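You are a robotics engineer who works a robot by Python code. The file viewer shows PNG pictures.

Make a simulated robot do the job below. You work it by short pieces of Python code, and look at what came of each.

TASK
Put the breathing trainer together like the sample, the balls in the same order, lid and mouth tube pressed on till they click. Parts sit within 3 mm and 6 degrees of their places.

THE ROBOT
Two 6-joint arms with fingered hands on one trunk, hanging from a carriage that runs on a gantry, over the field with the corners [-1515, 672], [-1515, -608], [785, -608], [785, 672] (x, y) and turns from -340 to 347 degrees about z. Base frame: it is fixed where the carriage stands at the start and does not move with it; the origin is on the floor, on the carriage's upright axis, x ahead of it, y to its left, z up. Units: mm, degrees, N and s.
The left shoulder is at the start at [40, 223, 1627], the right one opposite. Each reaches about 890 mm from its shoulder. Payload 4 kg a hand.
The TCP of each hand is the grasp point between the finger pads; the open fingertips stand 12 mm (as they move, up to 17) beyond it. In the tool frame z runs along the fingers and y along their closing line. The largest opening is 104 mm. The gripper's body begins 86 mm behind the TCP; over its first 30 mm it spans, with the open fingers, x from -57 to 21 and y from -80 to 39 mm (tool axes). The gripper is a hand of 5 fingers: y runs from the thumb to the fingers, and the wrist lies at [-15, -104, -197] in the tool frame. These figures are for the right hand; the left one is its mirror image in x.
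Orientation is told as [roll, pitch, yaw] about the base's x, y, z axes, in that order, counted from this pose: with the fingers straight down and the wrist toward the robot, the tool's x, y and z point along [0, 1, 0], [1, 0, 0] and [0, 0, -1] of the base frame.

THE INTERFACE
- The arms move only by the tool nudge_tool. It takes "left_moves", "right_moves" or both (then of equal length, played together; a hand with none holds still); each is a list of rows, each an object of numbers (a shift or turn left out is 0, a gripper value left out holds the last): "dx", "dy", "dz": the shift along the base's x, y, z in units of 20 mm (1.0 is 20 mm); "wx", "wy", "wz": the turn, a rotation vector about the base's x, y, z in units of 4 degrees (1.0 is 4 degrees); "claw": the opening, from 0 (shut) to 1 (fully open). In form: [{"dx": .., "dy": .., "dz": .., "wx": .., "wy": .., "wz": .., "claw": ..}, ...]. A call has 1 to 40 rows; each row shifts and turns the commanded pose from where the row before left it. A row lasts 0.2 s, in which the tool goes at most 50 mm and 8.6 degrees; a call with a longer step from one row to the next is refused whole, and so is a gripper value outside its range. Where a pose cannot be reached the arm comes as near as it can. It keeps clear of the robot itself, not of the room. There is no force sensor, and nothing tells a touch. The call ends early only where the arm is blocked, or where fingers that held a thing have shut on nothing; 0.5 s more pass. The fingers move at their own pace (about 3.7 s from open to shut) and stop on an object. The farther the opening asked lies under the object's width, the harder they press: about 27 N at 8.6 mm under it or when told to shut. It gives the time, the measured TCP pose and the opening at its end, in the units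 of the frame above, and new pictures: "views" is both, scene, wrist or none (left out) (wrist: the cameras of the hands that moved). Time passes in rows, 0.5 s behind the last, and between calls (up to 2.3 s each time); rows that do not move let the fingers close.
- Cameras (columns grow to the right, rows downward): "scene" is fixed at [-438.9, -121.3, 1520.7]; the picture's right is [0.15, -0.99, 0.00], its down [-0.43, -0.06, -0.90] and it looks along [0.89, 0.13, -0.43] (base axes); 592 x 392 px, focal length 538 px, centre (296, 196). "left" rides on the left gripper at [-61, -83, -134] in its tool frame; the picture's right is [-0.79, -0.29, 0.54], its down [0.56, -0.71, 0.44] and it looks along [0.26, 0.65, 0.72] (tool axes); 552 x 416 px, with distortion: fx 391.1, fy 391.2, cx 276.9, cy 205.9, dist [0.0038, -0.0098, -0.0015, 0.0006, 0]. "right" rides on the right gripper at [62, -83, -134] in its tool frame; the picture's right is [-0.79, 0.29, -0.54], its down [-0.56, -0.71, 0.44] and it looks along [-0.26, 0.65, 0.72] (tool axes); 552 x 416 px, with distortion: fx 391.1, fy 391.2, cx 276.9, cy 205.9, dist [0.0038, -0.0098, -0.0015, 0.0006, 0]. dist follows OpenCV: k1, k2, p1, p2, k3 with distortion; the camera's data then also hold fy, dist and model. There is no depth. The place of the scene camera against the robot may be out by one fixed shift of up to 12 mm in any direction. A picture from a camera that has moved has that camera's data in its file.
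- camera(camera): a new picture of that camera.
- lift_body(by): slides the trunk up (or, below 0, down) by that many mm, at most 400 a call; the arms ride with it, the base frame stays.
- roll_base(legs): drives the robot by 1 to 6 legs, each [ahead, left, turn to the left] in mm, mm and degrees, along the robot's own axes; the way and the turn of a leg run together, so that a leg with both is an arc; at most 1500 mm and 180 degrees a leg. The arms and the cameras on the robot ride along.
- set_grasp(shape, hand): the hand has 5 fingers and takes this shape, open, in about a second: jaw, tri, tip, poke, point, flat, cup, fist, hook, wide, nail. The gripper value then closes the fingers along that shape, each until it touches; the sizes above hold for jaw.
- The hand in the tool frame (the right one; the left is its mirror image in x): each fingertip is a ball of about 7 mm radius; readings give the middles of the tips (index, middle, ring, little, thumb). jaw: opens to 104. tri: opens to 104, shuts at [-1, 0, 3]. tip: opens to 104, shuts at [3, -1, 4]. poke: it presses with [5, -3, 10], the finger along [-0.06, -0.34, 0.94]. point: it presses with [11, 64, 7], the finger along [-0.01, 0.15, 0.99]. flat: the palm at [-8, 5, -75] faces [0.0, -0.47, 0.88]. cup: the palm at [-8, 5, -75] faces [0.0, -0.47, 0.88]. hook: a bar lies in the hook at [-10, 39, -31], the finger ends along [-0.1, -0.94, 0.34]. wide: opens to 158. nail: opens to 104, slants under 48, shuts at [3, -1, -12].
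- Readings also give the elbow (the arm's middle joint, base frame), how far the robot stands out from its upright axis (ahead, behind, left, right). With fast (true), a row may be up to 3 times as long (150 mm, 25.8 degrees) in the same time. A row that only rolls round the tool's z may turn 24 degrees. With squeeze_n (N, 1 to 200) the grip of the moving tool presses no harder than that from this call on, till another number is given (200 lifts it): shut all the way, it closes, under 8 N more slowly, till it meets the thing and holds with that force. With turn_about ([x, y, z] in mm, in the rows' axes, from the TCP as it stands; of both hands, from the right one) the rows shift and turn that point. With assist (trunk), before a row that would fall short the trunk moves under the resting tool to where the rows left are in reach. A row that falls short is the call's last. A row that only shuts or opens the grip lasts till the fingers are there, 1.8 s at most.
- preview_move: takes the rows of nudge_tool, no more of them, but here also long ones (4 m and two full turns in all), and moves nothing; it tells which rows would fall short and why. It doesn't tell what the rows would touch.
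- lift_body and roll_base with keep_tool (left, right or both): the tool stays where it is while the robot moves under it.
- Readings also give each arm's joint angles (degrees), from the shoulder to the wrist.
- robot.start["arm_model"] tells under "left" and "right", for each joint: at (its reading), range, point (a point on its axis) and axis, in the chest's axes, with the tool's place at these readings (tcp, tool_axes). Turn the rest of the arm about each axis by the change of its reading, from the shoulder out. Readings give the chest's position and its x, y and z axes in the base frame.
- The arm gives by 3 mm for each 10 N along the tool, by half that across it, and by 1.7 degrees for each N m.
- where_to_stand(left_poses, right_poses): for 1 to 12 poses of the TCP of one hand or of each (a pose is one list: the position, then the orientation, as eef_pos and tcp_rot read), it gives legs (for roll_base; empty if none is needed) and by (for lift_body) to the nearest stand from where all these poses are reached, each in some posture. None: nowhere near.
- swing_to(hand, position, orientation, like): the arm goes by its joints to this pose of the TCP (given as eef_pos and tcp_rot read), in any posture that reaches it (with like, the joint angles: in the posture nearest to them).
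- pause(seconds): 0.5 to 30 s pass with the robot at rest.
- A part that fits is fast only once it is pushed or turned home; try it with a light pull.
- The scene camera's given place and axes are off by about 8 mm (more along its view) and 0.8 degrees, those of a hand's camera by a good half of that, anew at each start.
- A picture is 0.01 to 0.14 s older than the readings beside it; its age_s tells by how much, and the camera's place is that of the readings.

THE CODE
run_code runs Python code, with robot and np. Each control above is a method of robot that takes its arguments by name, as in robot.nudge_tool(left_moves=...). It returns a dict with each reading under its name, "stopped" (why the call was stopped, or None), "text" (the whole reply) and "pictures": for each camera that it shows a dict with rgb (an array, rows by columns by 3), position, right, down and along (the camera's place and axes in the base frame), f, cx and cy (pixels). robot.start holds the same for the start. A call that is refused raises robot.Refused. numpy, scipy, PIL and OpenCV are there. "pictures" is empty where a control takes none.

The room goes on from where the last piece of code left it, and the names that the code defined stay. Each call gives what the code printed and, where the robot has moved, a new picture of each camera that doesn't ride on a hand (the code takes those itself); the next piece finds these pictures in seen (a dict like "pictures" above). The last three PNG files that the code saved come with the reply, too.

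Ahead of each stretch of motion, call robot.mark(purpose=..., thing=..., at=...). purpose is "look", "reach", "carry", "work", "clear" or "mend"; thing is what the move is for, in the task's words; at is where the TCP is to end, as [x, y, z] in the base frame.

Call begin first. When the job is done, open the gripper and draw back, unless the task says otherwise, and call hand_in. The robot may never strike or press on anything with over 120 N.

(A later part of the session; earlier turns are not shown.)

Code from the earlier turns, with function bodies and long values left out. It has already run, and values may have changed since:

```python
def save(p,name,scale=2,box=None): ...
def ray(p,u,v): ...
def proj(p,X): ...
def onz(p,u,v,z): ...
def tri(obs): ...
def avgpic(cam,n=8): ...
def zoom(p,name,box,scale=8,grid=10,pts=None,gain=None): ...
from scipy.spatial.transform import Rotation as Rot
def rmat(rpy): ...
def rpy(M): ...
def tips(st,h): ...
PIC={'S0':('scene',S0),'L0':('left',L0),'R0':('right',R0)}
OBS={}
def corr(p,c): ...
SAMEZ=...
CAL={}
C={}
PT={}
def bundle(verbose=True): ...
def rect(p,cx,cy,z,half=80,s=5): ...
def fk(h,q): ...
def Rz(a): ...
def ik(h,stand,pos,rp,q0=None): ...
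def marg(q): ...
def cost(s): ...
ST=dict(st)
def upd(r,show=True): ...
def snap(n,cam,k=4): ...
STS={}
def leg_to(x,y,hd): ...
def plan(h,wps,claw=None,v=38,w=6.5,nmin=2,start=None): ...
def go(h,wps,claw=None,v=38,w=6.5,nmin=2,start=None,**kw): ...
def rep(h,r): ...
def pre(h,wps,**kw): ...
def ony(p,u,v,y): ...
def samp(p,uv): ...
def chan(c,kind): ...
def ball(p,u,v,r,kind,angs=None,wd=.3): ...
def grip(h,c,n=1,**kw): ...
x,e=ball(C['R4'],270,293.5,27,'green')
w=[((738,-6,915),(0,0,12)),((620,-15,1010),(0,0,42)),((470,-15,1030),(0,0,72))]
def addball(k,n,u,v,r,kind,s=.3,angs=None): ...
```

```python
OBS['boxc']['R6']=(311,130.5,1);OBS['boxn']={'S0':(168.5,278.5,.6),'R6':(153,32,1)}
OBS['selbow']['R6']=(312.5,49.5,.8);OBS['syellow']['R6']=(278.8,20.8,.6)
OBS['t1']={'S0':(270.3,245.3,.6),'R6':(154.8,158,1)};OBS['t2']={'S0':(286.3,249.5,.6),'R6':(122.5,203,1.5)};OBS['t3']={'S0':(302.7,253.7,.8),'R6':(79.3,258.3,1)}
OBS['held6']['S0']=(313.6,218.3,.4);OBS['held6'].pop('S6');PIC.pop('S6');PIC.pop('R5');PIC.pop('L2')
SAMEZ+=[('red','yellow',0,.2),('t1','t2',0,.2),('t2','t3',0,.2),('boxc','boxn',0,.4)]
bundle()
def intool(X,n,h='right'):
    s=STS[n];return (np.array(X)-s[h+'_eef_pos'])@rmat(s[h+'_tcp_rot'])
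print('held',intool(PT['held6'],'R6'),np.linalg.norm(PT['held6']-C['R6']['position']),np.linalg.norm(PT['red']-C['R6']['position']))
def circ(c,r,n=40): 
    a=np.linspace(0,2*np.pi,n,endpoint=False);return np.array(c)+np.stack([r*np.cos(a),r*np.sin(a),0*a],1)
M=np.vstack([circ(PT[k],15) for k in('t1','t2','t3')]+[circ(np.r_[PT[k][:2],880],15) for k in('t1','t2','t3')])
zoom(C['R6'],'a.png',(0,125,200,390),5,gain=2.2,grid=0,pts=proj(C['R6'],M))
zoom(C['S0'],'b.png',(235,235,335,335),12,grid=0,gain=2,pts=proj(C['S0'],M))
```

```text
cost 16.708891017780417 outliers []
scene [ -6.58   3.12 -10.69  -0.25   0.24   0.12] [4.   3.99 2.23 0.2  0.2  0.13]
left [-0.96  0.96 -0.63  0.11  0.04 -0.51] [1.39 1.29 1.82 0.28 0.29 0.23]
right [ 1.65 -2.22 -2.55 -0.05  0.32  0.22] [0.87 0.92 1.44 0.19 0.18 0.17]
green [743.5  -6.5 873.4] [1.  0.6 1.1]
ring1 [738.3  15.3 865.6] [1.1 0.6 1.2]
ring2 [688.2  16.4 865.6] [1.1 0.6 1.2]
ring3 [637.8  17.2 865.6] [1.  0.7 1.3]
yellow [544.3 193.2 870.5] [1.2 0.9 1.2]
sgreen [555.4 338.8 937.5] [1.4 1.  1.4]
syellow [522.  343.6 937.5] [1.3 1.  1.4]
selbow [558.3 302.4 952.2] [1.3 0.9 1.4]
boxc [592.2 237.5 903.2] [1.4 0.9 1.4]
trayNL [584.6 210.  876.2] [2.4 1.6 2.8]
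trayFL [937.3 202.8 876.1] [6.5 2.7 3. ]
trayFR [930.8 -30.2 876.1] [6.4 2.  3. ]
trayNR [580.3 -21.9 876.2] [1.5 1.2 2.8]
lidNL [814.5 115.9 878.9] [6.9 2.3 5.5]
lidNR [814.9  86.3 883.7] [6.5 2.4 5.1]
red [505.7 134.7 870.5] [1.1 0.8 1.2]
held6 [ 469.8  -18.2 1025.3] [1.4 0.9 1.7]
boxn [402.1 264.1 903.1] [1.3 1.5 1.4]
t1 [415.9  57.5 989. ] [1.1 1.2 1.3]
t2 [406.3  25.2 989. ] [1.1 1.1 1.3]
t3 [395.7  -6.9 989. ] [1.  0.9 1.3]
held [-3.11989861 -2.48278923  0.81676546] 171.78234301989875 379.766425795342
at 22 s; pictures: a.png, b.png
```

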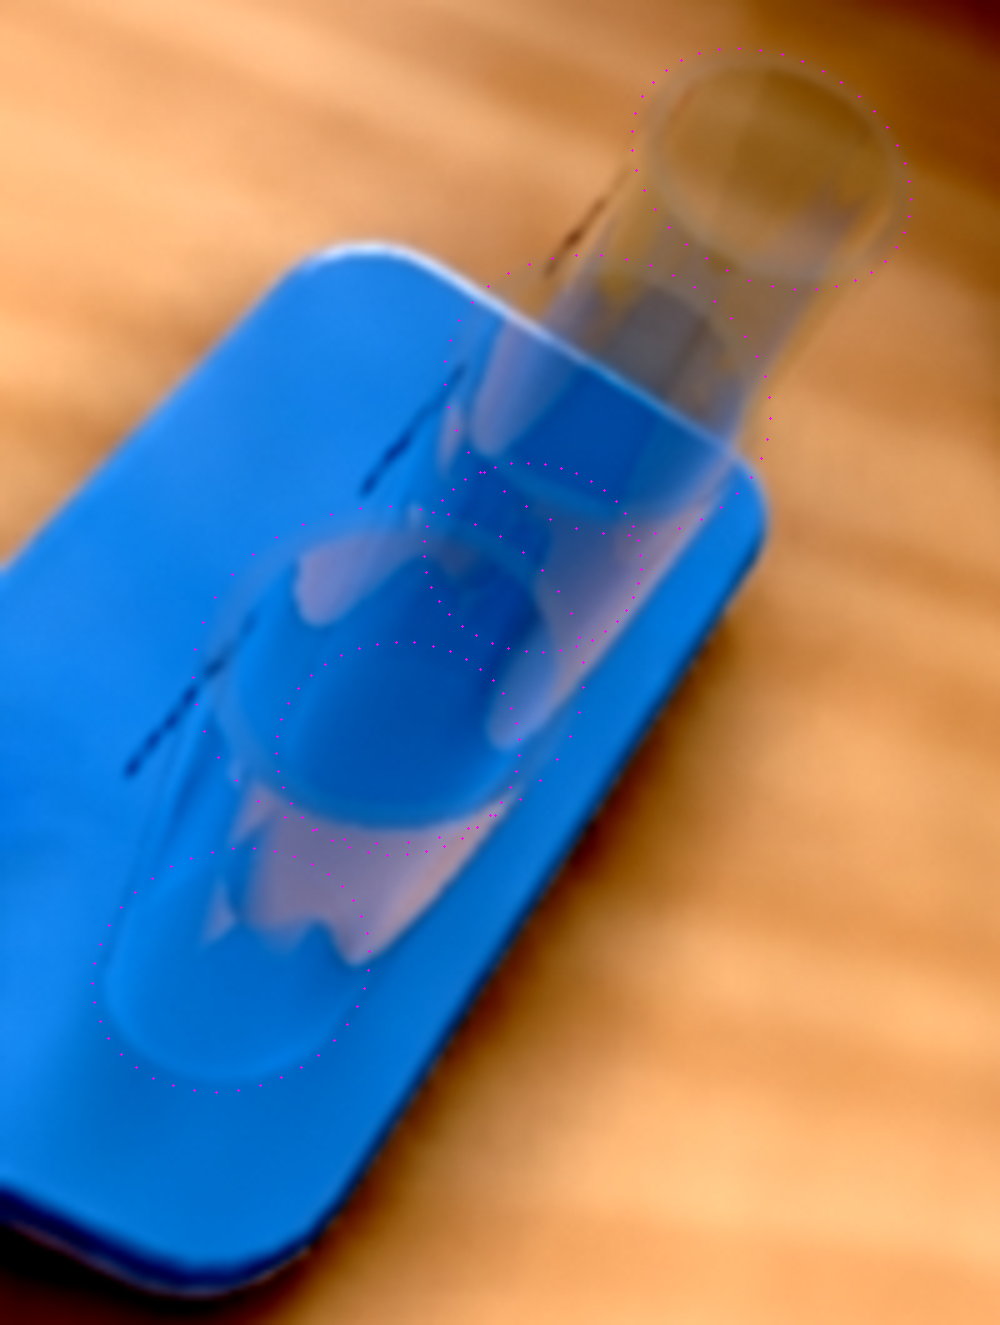

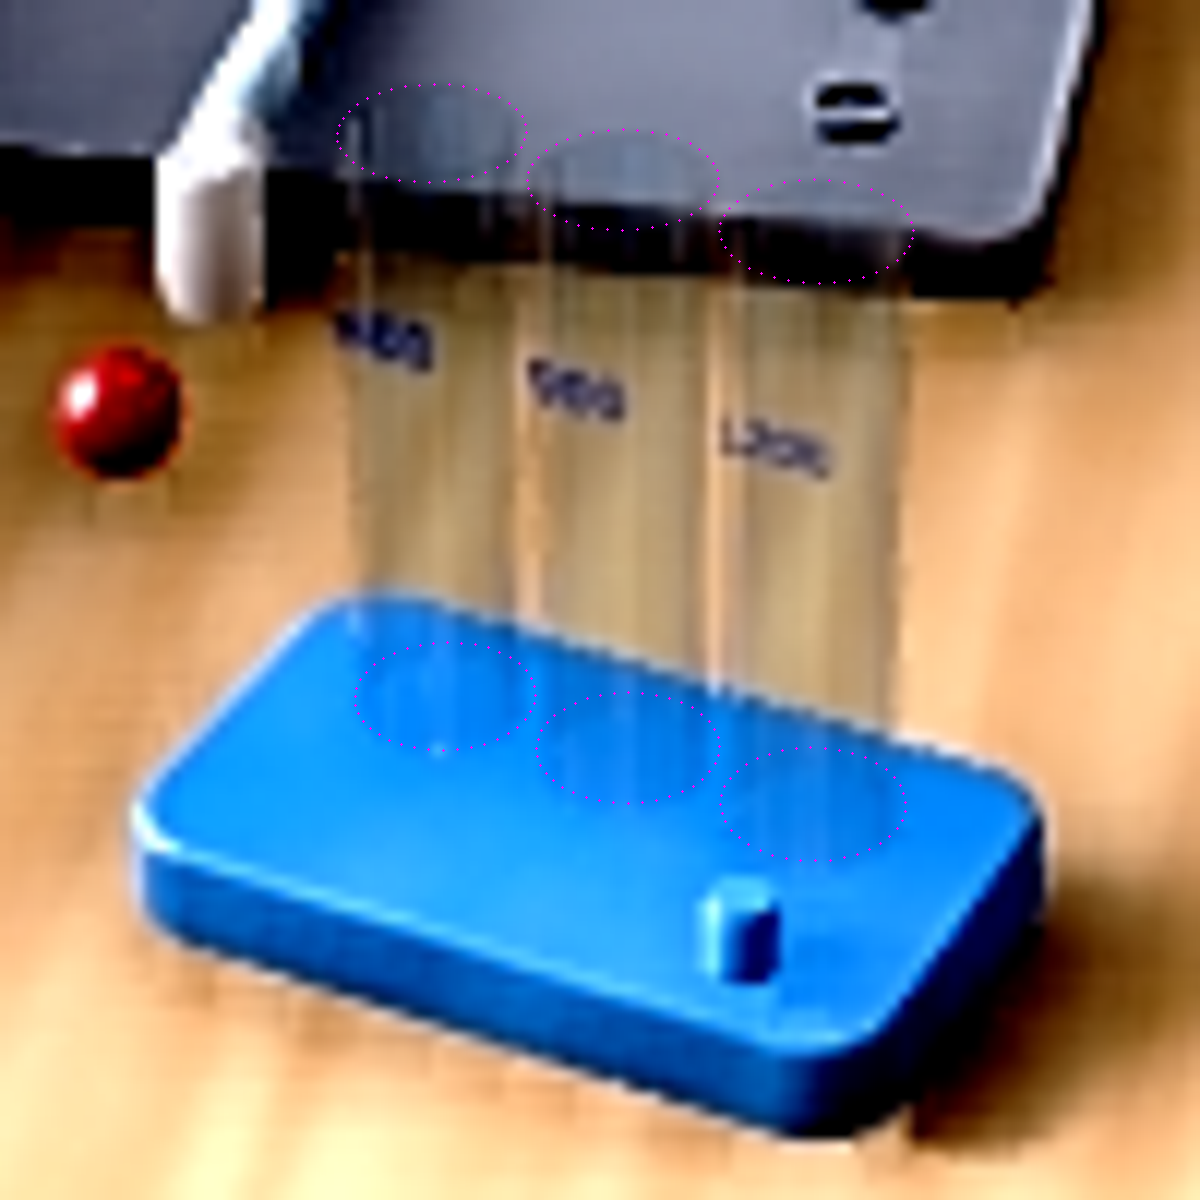

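```python
def tcp_for(X,off,rp): return np.array(X)-rmat(rp)@np.array(off)
T=tcp_for([395.7,-6.9,1004],[-2.6,-2.7,1],(0,0,76));print(T)
go('right',[(T+[8,0,13],(0,0,76)),(T,None)],v=20)
snap('R7','right',8);snap('S7','scene',4)
M=np.vstack([circ(PT[k],14.3) for k in('t1','t2','t3')])
print(np.array(ST['right_eef_pos'])+rmat(ST['right_tcp_rot'])@[-2.6,-2.7,1])
zoom(C['R7'],'a.png',(60,130,360,416),4,grid=0,pts=proj(C['R7'],M))
zoom(C['S7'],'b.png',(235,215,335,335),9,grid=0,pts=proj(C['S7'],M))
```

```text
[ 393.83042023   -3.65120461 1005.        ]
t 23.3 stop None right [394.5, -4.8, 1004.2] [0.0, 0.0, 76.0] w 12.9 [-19.4, 23.6, 0.0, 135.0, 46.1, -82.0, -35.4] chest [10.0, 110.1, 1440.3]
[ 396.36957977   -8.04879539 1003.2       ]
at 23 s; pictures: scene, a.png, b.png
```

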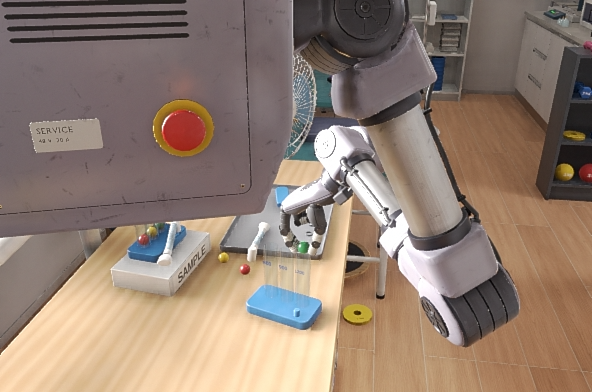

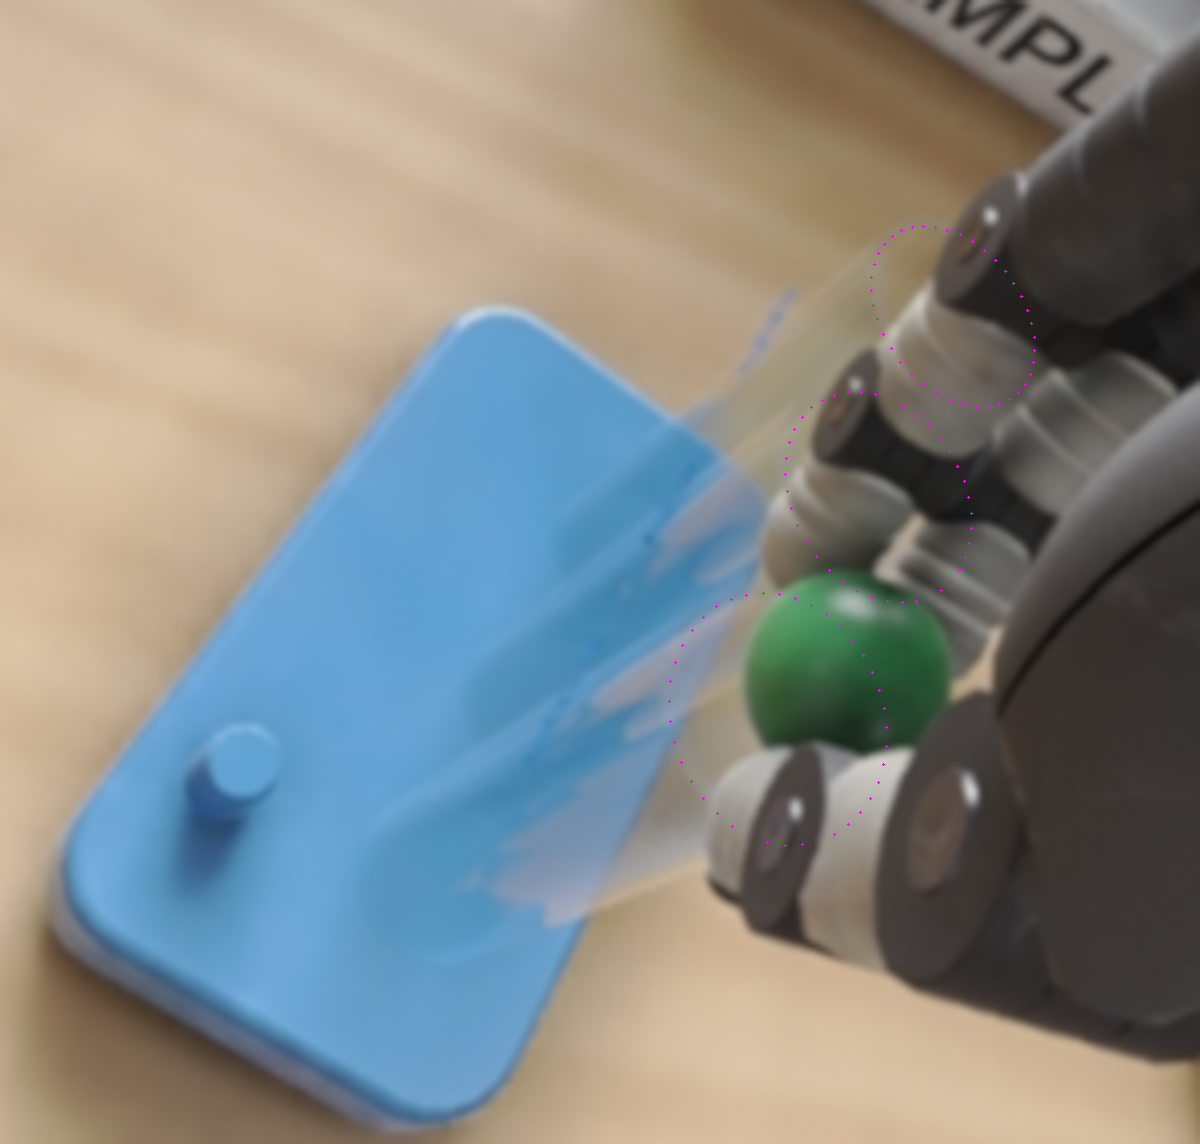

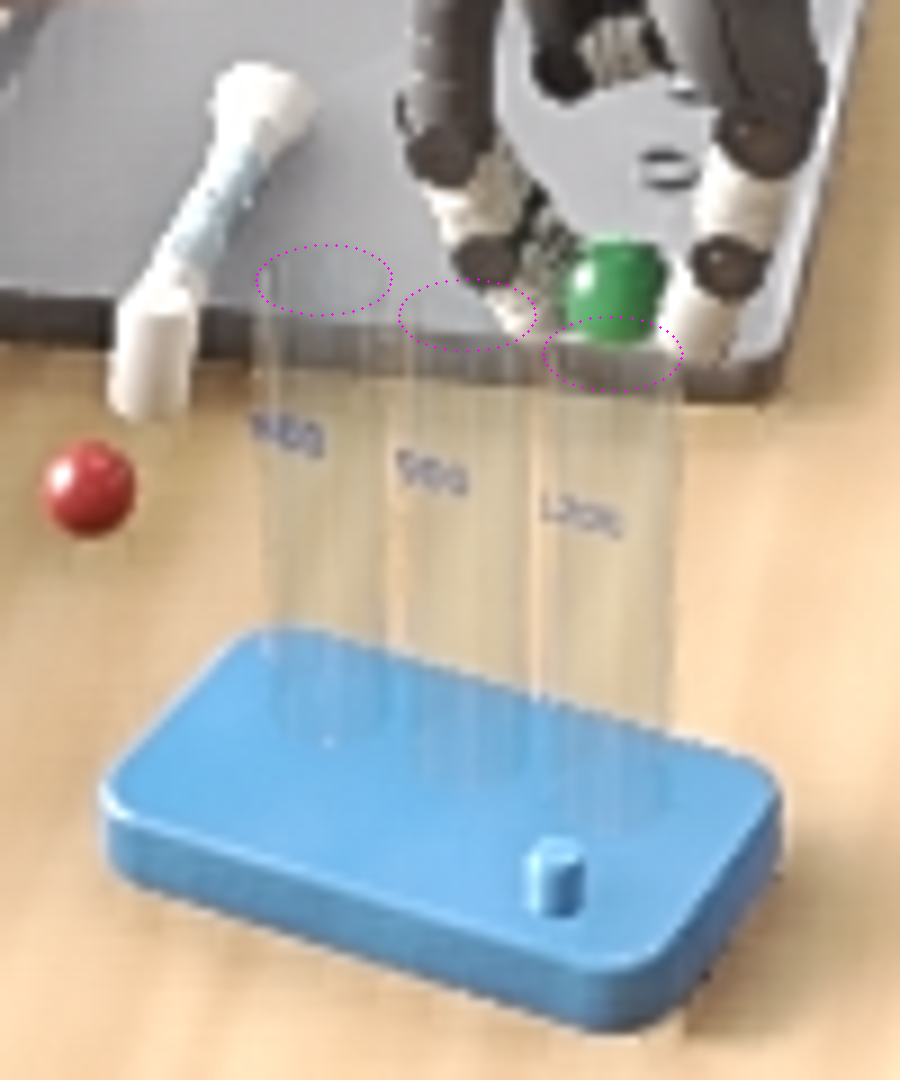

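```python
robot.mark(purpose='clear',thing='green ball',at=list(map(float,T)))
grip('right',0.34)
p=robot.camera(camera='scene')['pictures']['scene'];zoom(p,'b.png',(215,215,345,335),6,grid=0)
x,e=ball(p,302,298.5,5.5,'green');print(x,e)
OBS['porttop']={'S0':(296.4,309,.4),'R7':(60+243/4-.5,130+763/4-.5,.5)}
PIC.pop('S7')
w=[((425,30,1025),(0,0,84)),((495,115,985),(0,0,104)),((504,134,930),(0,0,108))]
pre('right',w+[((505,135,874),None)])
```

```text
t 24.7 stop None right [394.7, -4.9, 1004.4] [0.0, 0.0, 76.0] w 35.7 [-19.4, 23.6, 0.0, 135.0, 46.1, -82.1, -35.3] chest [10.1, 110.1, 1440.3]
[[8.3, 25.0, 3.7], [-9.8, 25.0, 4.8], [-26.1, -6.9, -57.7], [-42.5, -10.5, -63.5], [0.3, -26.3, 2.0]]
[301.86801655 296.28328105   0.00878374] 0.39100402796103206
every row is in reach
right fingertips at the last pose, as now bent (base frame): [[490.0, 157.0, 870.0], [507.0, 162.0, 870.0], [532.0, 137.0, 930.0], [548.0, 139.0, 936.0], [513.0, 111.0, 871.0]]
at 25 s; pictures: scene, b.png
```

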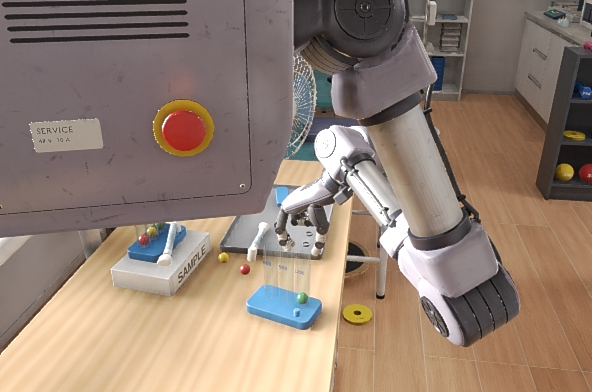

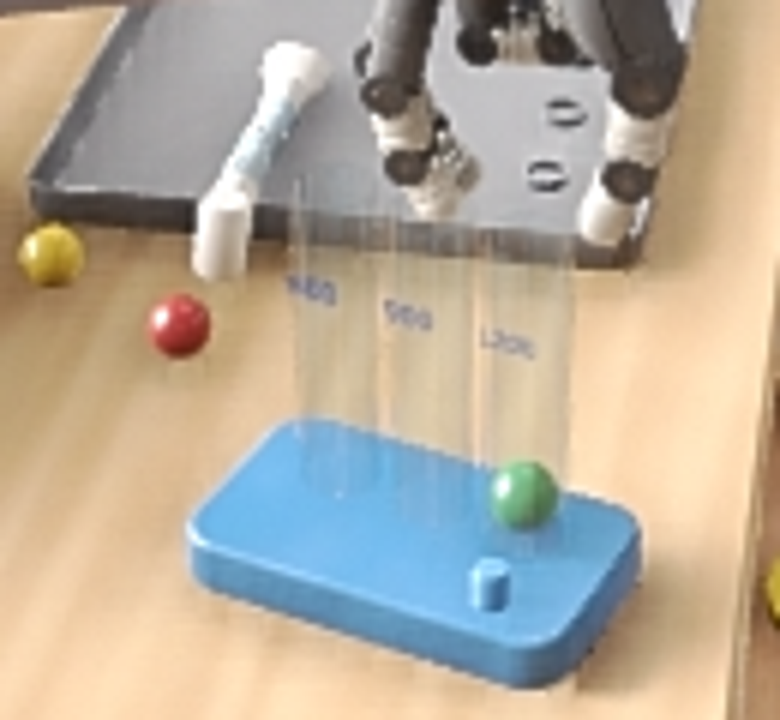

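```python
robot.mark(purpose='reach',thing='red ball',at=[505,136,874])
w=[((412,16,1022),(0,0,82)),((490,112,995),(0,0,103)),((504.5,135.5,925),(0,0,108))]
go('right',w)
save(snap('R8','right',8),'r.png',2.5)
for k,kind in(('red','red'),('yellow','yellow')):
    u,v=proj(C['R8'],PT[k])[0];print(u,v)
u,v=proj(C['R8'],PT['red'])[0];addball('red','R8',u,v,11*410/np.linalg.norm(PT['red']-C['R8']['position']),'red')
bundle(False);print(PT['red'],PT['porttop'])
```

```text
t 27.0 stop None right [504.7, 136.9, 924.9] [-0.2, -0.2, 108.1] w 35.4 [16.8, -3.2, 0.0, 85.8, 34.5, -98.7, -80.7] chest [10.1, 110.1, 1440.3]
213.84858482346843 322.8708118185712
312.11542576177396 302.289429735976
red R8 [216.093 321.665   0.051] 0.13 d 215.6
cost 18.12479663519676 outliers []
scene [ -7.6    3.76 -10.31  -0.22   0.28   0.19] [3.67 3.94 2.19 0.2  0.19 0.13]
left [-0.81  1.06 -0.47  0.13 -0.02 -0.47] [1.38 1.29 1.63 0.28 0.29 0.23]
right [ 1.29 -2.49 -3.38 -0.11  0.37  0.23] [0.83 0.88 1.29 0.18 0.17 0.17]
[505.81643443 135.20052974 870.61209213] [356.7561593    0.10542636 891.07303861]
at 27 s; pictures: scene, r.png
```

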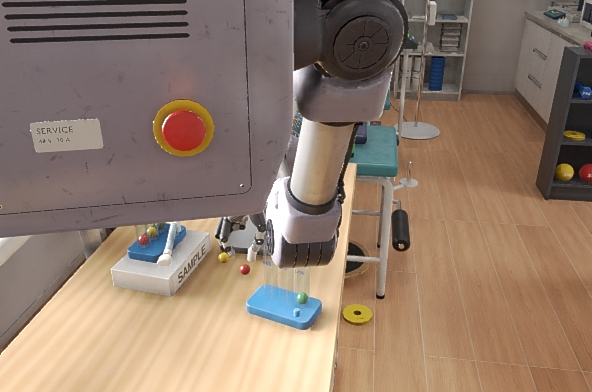

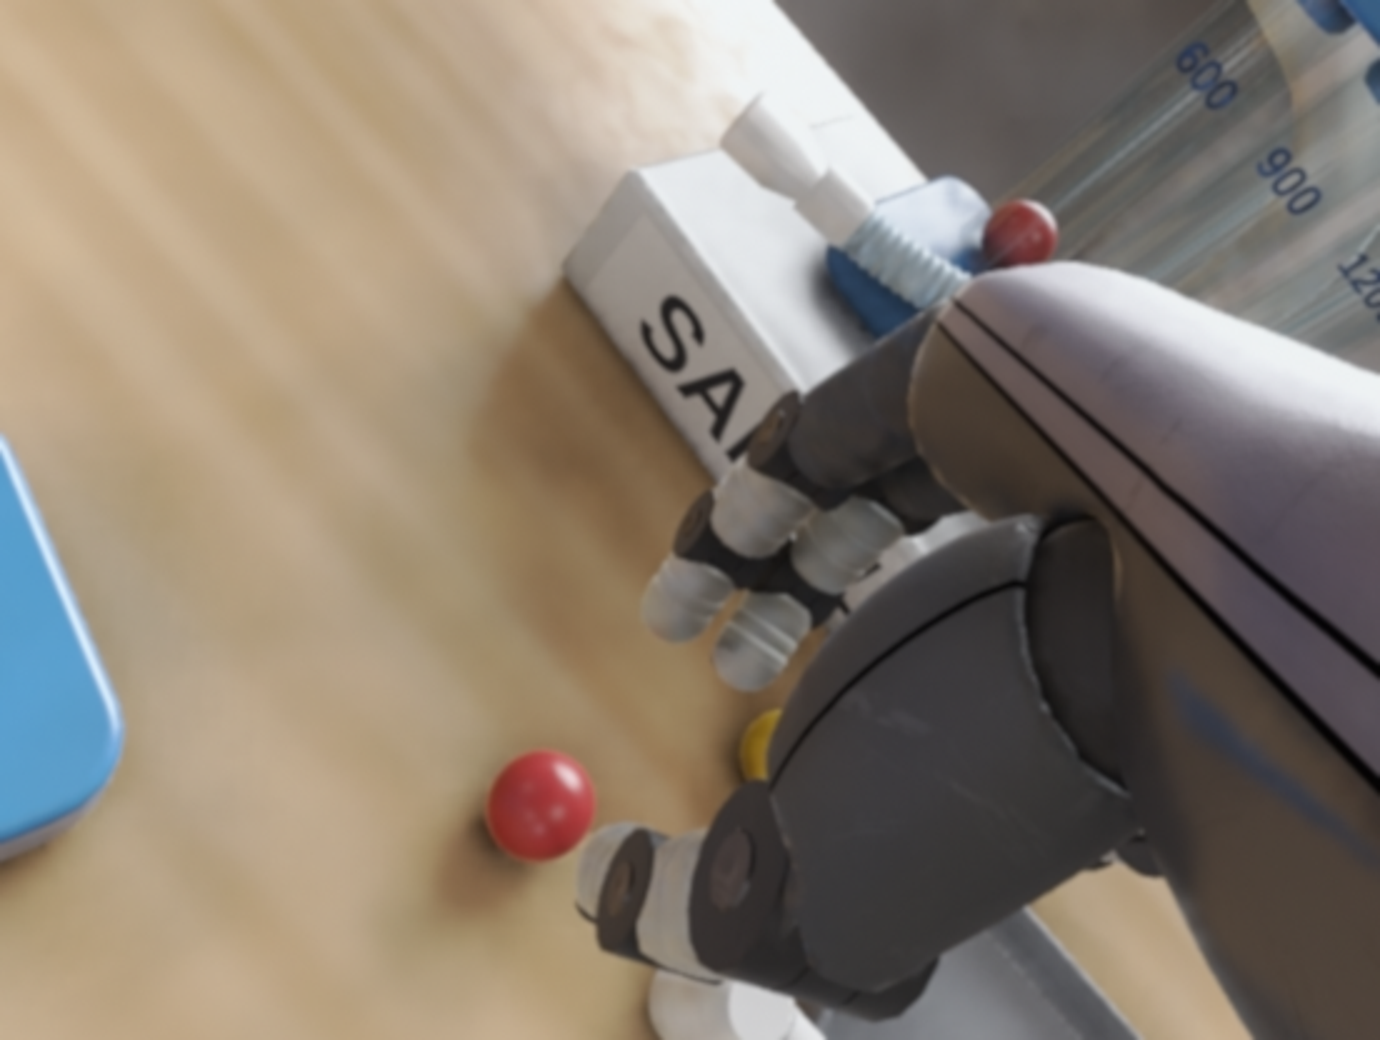

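```python
T=tcp_for(PT['red'],[-1.5,-1.5,3.6],(0,0,108));print(T)
go('right',[(T,(0,0,108))],v=18)
grip('right',0,2,squeeze_n=6)
p=robot.camera(camera='right')['pictures']['right'];zoom(p,'a.png',(140,190,380,416),4,grid=0)
print(ball(p,272,298,26.5,'red',range(150,380,6)))
```

```text
[503.92632417 136.16358903 874.21209213]
t 28.5 stop None right [503.5, 136.1, 874.5] [0.0, 0.3, 107.9] w 35.4 [17.3, -3.1, 0.0, 76.0, 33.7, -91.1, -85.8] chest [10.1, 110.0, 1440.3]
t 30.4 stop None right [503.4, 136.1, 874.5] [0.0, 0.3, 107.9] w 17.1 [17.3, -3.1, 0.0, 76.0, 33.7, -91.1, -85.8] chest [10.1, 110.1, 1440.3]
[[7.2, 15.8, 4.1], [-10.4, 14.2, 4.2], [-27.2, -6.2, -61.4], [-42.4, -8.7, -67.5], [0.4, -17.3, 2.8]]
(array([270.18442452, 293.60822685,   0.06333047]), 0.13976269661373533)
at 30 s; pictures: scene, a.png
```

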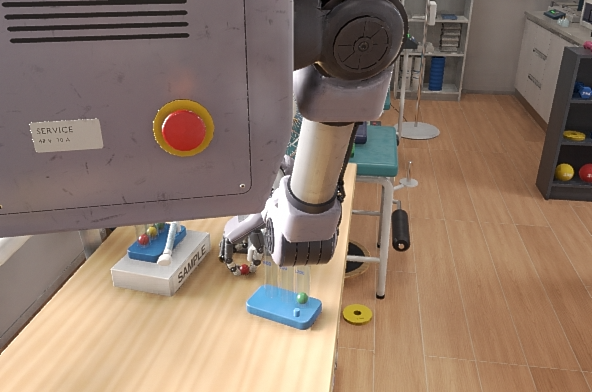

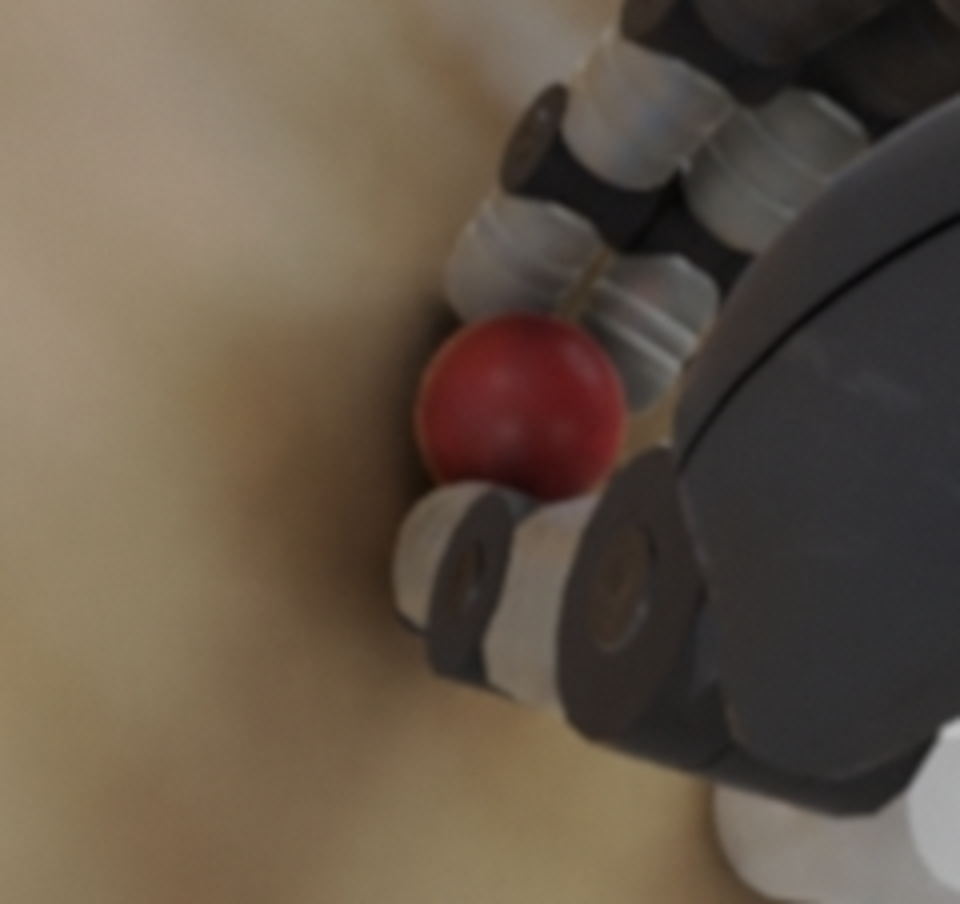

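```python
def heldball(kind):
    p=corr(robot.camera(camera='right')['pictures']['right'],CAL['right']);x,e=ball(p,271,296,26.5,kind,range(150,380,6))
    o,d=ray(p,x[0],x[1]);X=o+d*10.98/np.sin(x[2]);return X,(X-ST['right_eef_pos'])@rmat(ST['right_tcp_rot'])
X,off=heldball('red');print(X,off,PT['t1'])
T=tcp_for(np.r_[PT['t1'][:2],1005.5-off[2]],off,(0,0,80));print(T)
robot.mark(purpose='carry',thing='red ball',at=list(map(float,T)))
go('right',[((503,135,935),(0,0,107)),((485,118,1005),(0,0,98)),(T+[12,10,17],(0,0,82)),(T,(0,0,80))],v=32)
print(heldball('red'))
snap('R9','right',8);p=corr(avgpic('scene',3),CAL['scene'])
M=np.vstack([circ(PT[k],14.3) for k in('t1','t2','t3')])
zoom(C['R9'],'a.png',(0,0,552,416),2,grid=0,pts=proj(C['R9'],M))
zoom(p,'b.png',(235,215,335,335),9,grid=0,pts=proj(C['S0'],M))
```

```text
[504.73104776 134.56504316 873.42776146] [-0.79483846 -1.86412284  1.08201385] [415.66636082  57.93780481 989.06069035]
[ 415.20729927   59.91162969 1005.5       ]
t 32.9 stop None right [415.5, 58.5, 1006.4] [0.3, -0.1, 80.1] w 15.2 [-7.2, 3.6, 0.0, 128.6, 35.3, -98.0, -46.5] chest [10.2, 110.0, 1440.3]
(array([ 416.72110569,   57.74077737, 1003.17955747]), array([-1.35029397, -0.54359361,  3.21247263]))
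at 33 s; pictures: scene, a.png, b.png
```

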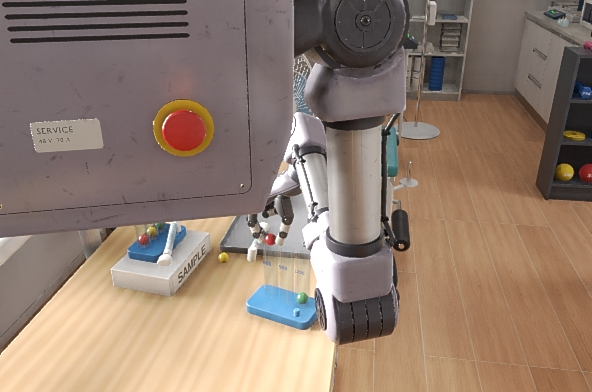

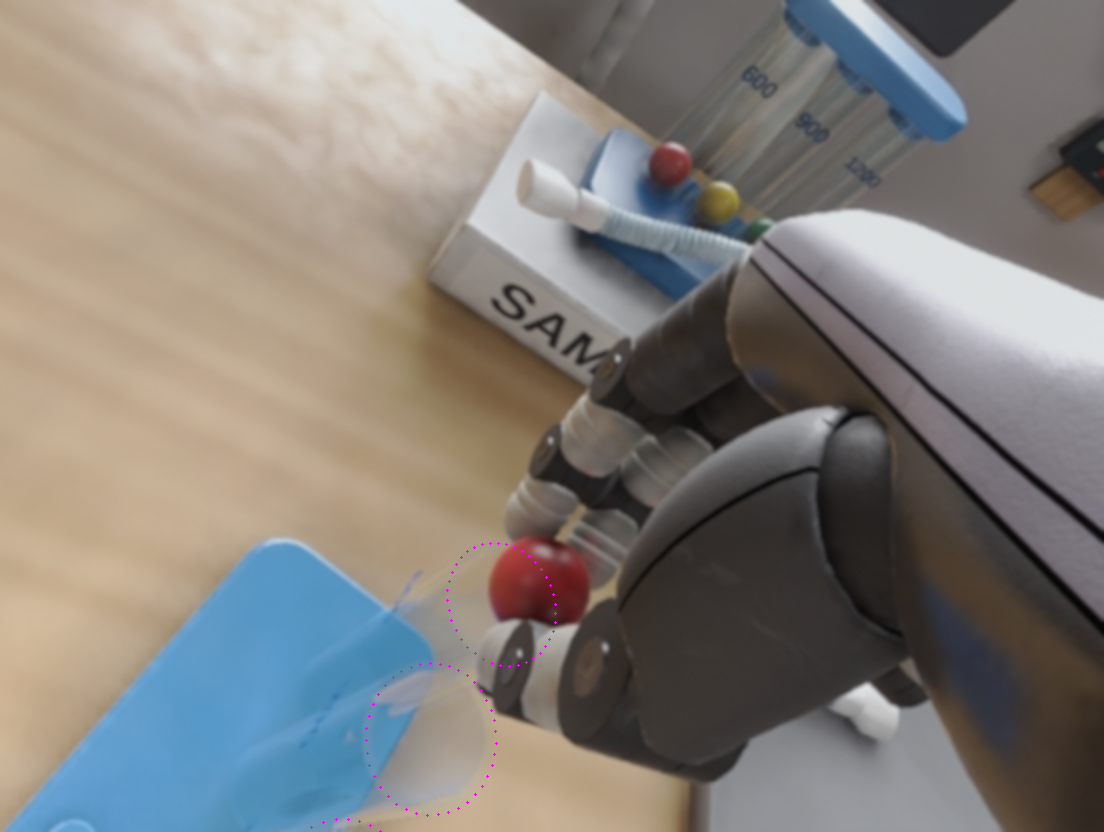

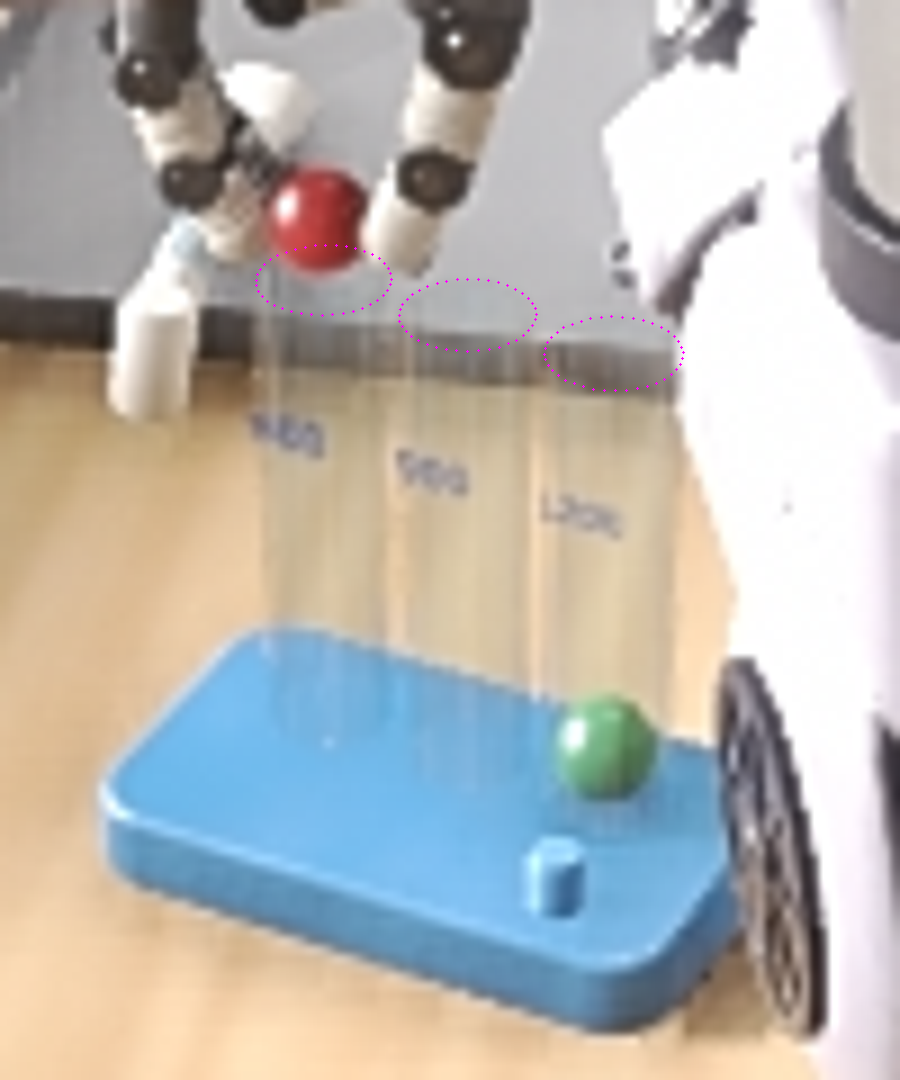

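```python
robot.mark(purpose='clear',thing='red ball',at=list(map(float,T)))
grip('right',0.32)
T=tcp_for(PT['yellow'],[-1.3,-.5,3.6],(0,0,35));print(T)
robot.mark(purpose='reach',thing='yellow ball',at=list(map(float,T)))
w=[((437,80,1020),(0,0,73)),((525,172,1000),(0,0,42)),(T+[-2,-2,65],(0,0,35))]
txt=robot.preview_move(right_moves=plan('right',w+[(T,None)]))['text'];print(txt)
if txt.startswith('every'):
    go('right',w)
    save(snap('R10','right',8),'r.png',2.5)
    u,v=proj(C['R10'],PT['yellow'])[0];print(u,v);addball('yellow','R10',u,v,11*410/np.linalg.norm(PT['yellow']-C['R10']['position']),'yellow')
    bundle(False);print(PT['yellow'])
```

```text
t 34.5 stop None right [415.4, 58.8, 1006.4] [0.3, -0.1, 80.2] w 32.2 [-7.2, 3.6, 0.0, 128.5, 35.3, -98.1, -46.6] chest [10.1, 110.1, 1440.3]
[[7.9, 24.3, 3.4], [-10.4, 24.1, 3.7], [-26.3, -7.3, -54.2], [-41.5, -10.6, -61.4], [0.3, -24.6, 2.8]]
[544.19612262 195.04636246 874.23676622]
right hand would fall short: row 5, 6, 7, 8, 9, 10 (row 5: the arm would meet the robot's body; short by 24.0 mm and 6.0 degrees; the last pose is in reach with the trunk moved by 100.0 mm; with assist the robot looks for a place from which the rows are in reach)
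right fingertips at the last pose, as now bent (base frame): [[560.0, 216.0, 869.0], [570.0, 201.0, 869.0], [554.0, 170.0, 928.0], [560.0, 155.0, 935.0], [524.0, 181.0, 870.0]]
at 35 s; pictures: scene
```

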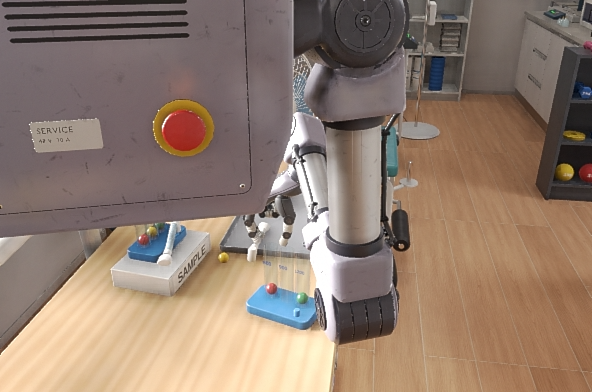

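```python
def stand():
    c=ST['chest position'];ax=ST['chest axes'][0];return (c[0],c[1],np.degrees(np.arctan2(ax[1],ax[0])),c[2])
for yw in (40,50,60,70,82,110,120,128):
    T=tcp_for(PT['yellow'],[-1.3,-.5,3.6],(0,0,yw))
    w=[((440,80,1020),(0,0,80)),((520,160,985),(0,0,(80+yw)/2)),(T+[-2,-8,50],(0,0,yw)),(T,None)]
    print(yw,ik('right',stand(),T,[0,0,yw]),robot.preview_move(right_moves=plan('right',w))['text'].split('\n')[0][:150])
n=PT['boxc']-PT['boxn'];n=np.array([-n[1],n[0],0])/np.linalg.norm(n[:2]);print(n,(PT['boxc']-PT['yellow'])@n)
p=corr(avgpic('scene',6),CAL['scene'])
G=np.array([[8,y,z] for y in range(20,61,10) for z in (0,-10,-20,-30,-40,-50)])@rmat(ST['right_tcp_rot']).T+ST['right_eef_pos']
zoom(p,'b.png',(235,205,300,255),16,grid=0,pts=proj(p,G))
```

```text
40 (array([ 10., -17.,  -0.,  78.,  -5., -53., -21.]), 0.0, array([ 171.,   41., 1122.])) right hand would fall short: row 5, 6, 7, 8, 9, 10 (row 5: the arm would meet the robot's body; short by 11.0 mm and 2.0 degrees; the last pose is in 
50 (array([ 12., -15.,   0.,  78.,   4., -58., -32.]), 0.0, array([ 184.,   32., 1121.])) right hand would fall short: row 6, 7, 8, 9 (row 6: the arm would meet the robot's body; short by 25.0 mm and 5.0 degrees; another posture of the arm 
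60 (array([ 14., -13.,  -0.,  77.,  12., -62., -43.]), 0.0, array([ 199.,   23., 1121.])) right hand would fall short: row 6, 7, 8 (row 6: the arm would meet the robot's body; short by 19.0 mm and 3.0 degrees; another posture of the arm rea
70 (array([ 16., -11.,  -0.,  75.,  18., -67., -53.]), 0.0, array([ 217.,   17., 1124.])) right hand would fall short: row 7 (row 7: the arm would meet the robot's body; short by 20.0 mm and 2.0 degrees; another posture of the arm reaches t
82 (array([ 20.,  -9.,   0.,  71.,  24., -73., -64.]), 0.0, array([ 239.,   13., 1130.])) every row is in reach
110 (array([ 30.,  -7.,  -0.,  55.,  31., -84., -89.]), 0.0, array([ 297.,   21., 1161.])) every row is in reach
120 (array([ 35.,  -7.,   0.,  47.,  31., -87., -99.]), 0.0, array([ 319.,   29., 1179.])) every row is in reach
128 (array([  40.,   -7.,    0.,   38.,   30.,  -88., -107.]), 0.0, array([ 338.,   38., 1199.])) every row is in reach
[0.13866094 0.99033991 0.        ] 50.34063841298669
at 35 s; pictures: scene, b.png
```

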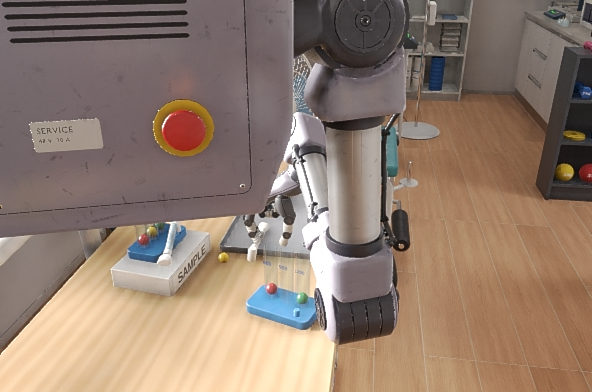

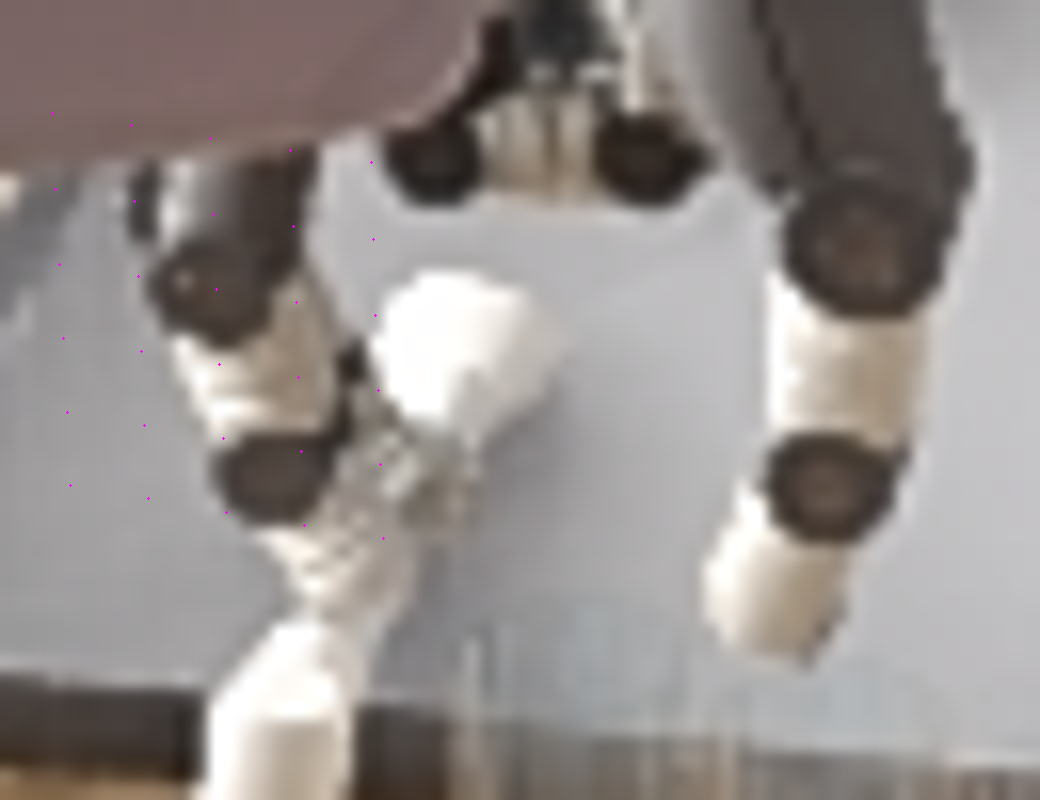

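```python
rp=rpy(Rot.from_euler('x',5,degrees=True).as_matrix()@rmat((0,0,132)));print(rp)
T=tcp_for(PT['yellow'],[-1.3,0,5],rp);print(T)
w=[((440,80,1020),(0,0,90)),((520,158,990),(0,0,118)),(T+[-2,-7,55],rp)]
txt=robot.preview_move(right_moves=plan('right',w+[(T,None)]))['text'];print(txt)
if txt.startswith('every'):
    robot.mark(purpose='reach',thing='yellow ball',at=list(map(float,T)))
    go('right',w,claw=.27)
    save(snap('R10','right',8),'r.png',2.5)
    u,v=proj(C['R10'],PT['yellow'])[0];print(u,v);addball('yellow','R10',u,v,11*410/np.linalg.norm(PT['yellow']-C['R10']['position']),'yellow')
    bundle(False);print(PT['yellow'])
```

```text
[ -3.35034803  -3.71360935 132.10864487]
[543.56610769 192.3923382  875.54192557]
every row is in reach
right fingertips at the last pose, as now bent (base frame): [[522.0, 206.0, 872.0], [535.0, 218.0, 873.0], [568.0, 200.0, 930.0], [582.0, 208.0, 938.0], [561.0, 175.0, 870.0]]
t 37.2 stop None right [539.9, 186.9, 930.9] [-3.3, -4.0, 132.0] w 28.2 [34.3, -5.6, 0.0, 58.5, 35.8, -102.0, -104.6] chest [10.0, 110.1, 1440.3]
220.42486033566624 326.5838349862165
yellow R10 [217.339 324.547   0.05 ] 0.13 d 221.1
cost 20.480398020594613 outliers []
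scene [-7.57  3.75 -9.84 -0.22  0.28  0.15] [3.56 3.93 2.18 0.2  0.18 0.13]
left [-1.11  0.9  -1.3   0.1   0.11 -0.51] [1.39 1.28 1.56 0.28 0.28 0.23]
right [ 1.65 -2.19 -3.2  -0.07  0.3   0.2 ] [0.8  0.87 1.24 0.17 0.17 0.17]
[543.58260406 192.76825436 871.09720517]
at 37 s; pictures: scene, r.png
```

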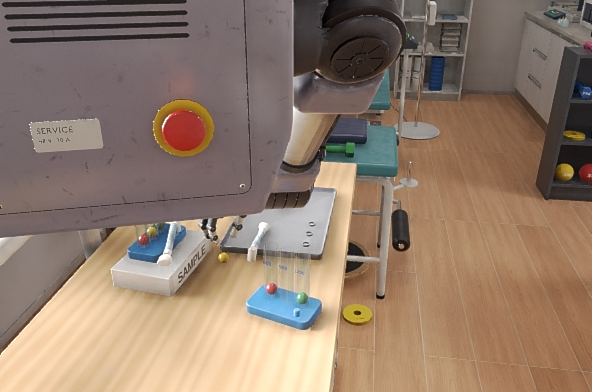

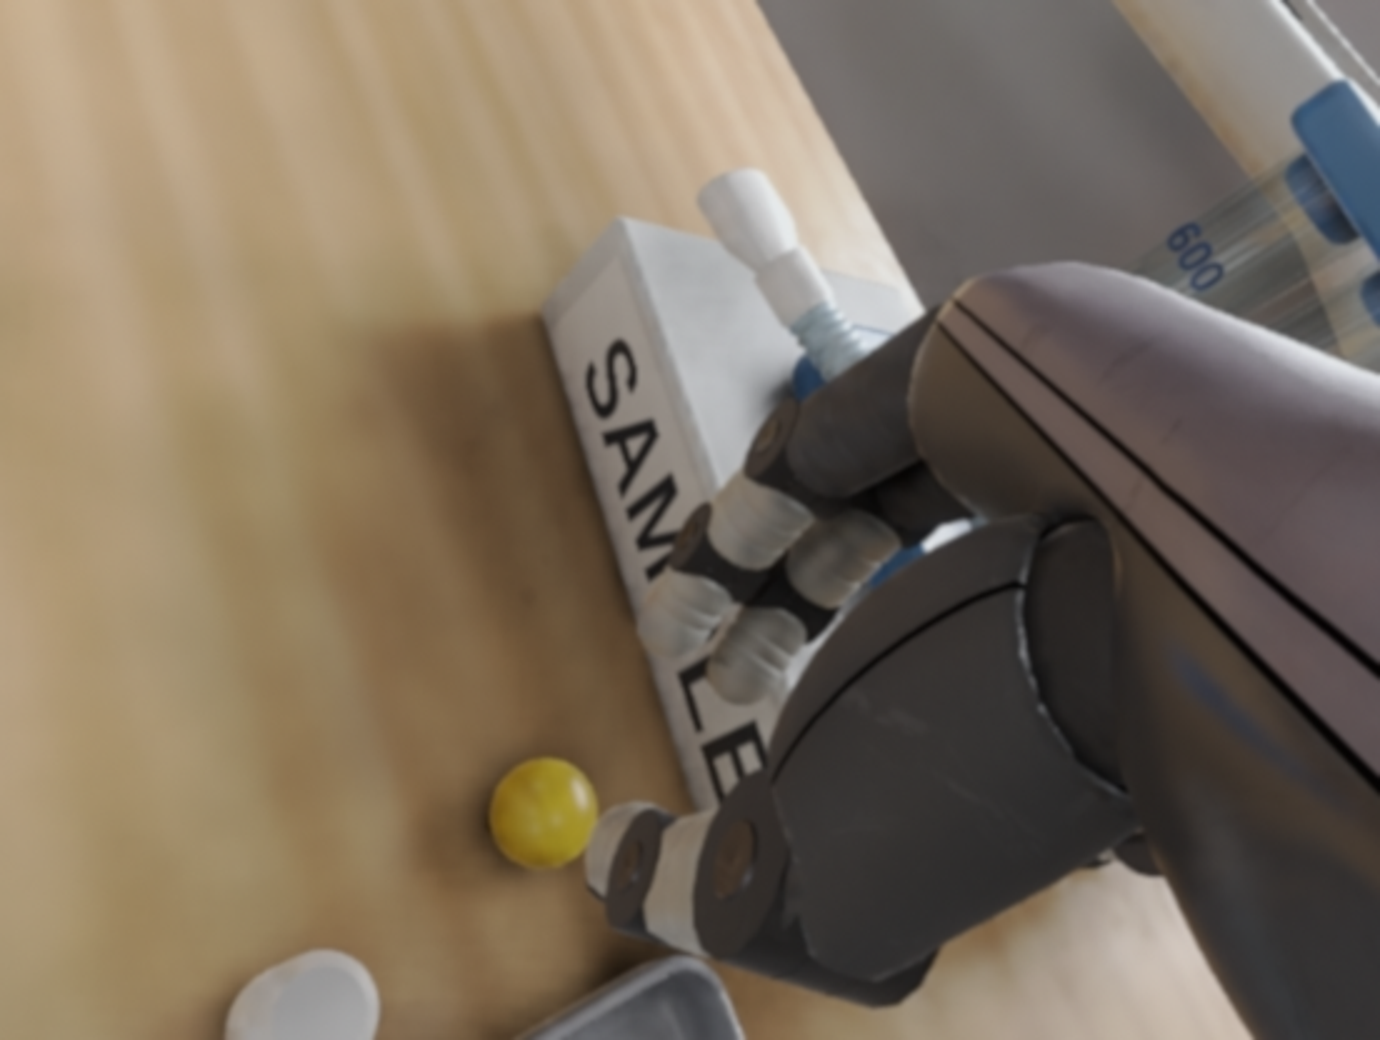

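```python
print(ST['right_fingertips'])
T=tcp_for(PT['yellow']+[-.3,-.2,0],[-1.3,0,4.7],rp);print(T)
go('right',[(T,rp)],v=16)
grip('right',0,2,squeeze_n=6)
snap('R11','right',8);save(C['R11'],'r.png',2)
print(heldball('yellow'))
```

```text
[[7.3, 21.9, 3.4], [-9.5, 21.0, 4.0], [-25.4, -7.6, -55.9], [-41.5, -10.6, -61.4], [0.0, -22.6, 3.2]]
[542.31651578 191.2920627  875.70350611]
t 38.8 stop None right [544.8, 190.0, 873.9] [-3.3, -3.4, 131.9] w 28.2 [40.5, -5.4, 0.0, 36.9, 35.0, -89.0, -113.4] chest [10.0, 110.1, 1440.3]
t 40.3 stop None right [545.1, 189.9, 874.2] [-3.3, -3.4, 131.9] w 16.2 [40.5, -5.4, 0.0, 37.0, 35.0, -89.1, -113.3] chest [10.1, 110.1, 1440.3]
[[6.7, 16.7, 4.9], [-10.3, 13.8, 4.3], [-27.0, -7.6, -61.2], [-41.0, -10.3, -65.7], [-0.6, -16.5, 3.2]]
(array([543.73637003, 191.72641461, 870.89914641]), array([-0.00700816,  2.07034055,  3.43577536]))
at 40 s; pictures: scene, r.png
```

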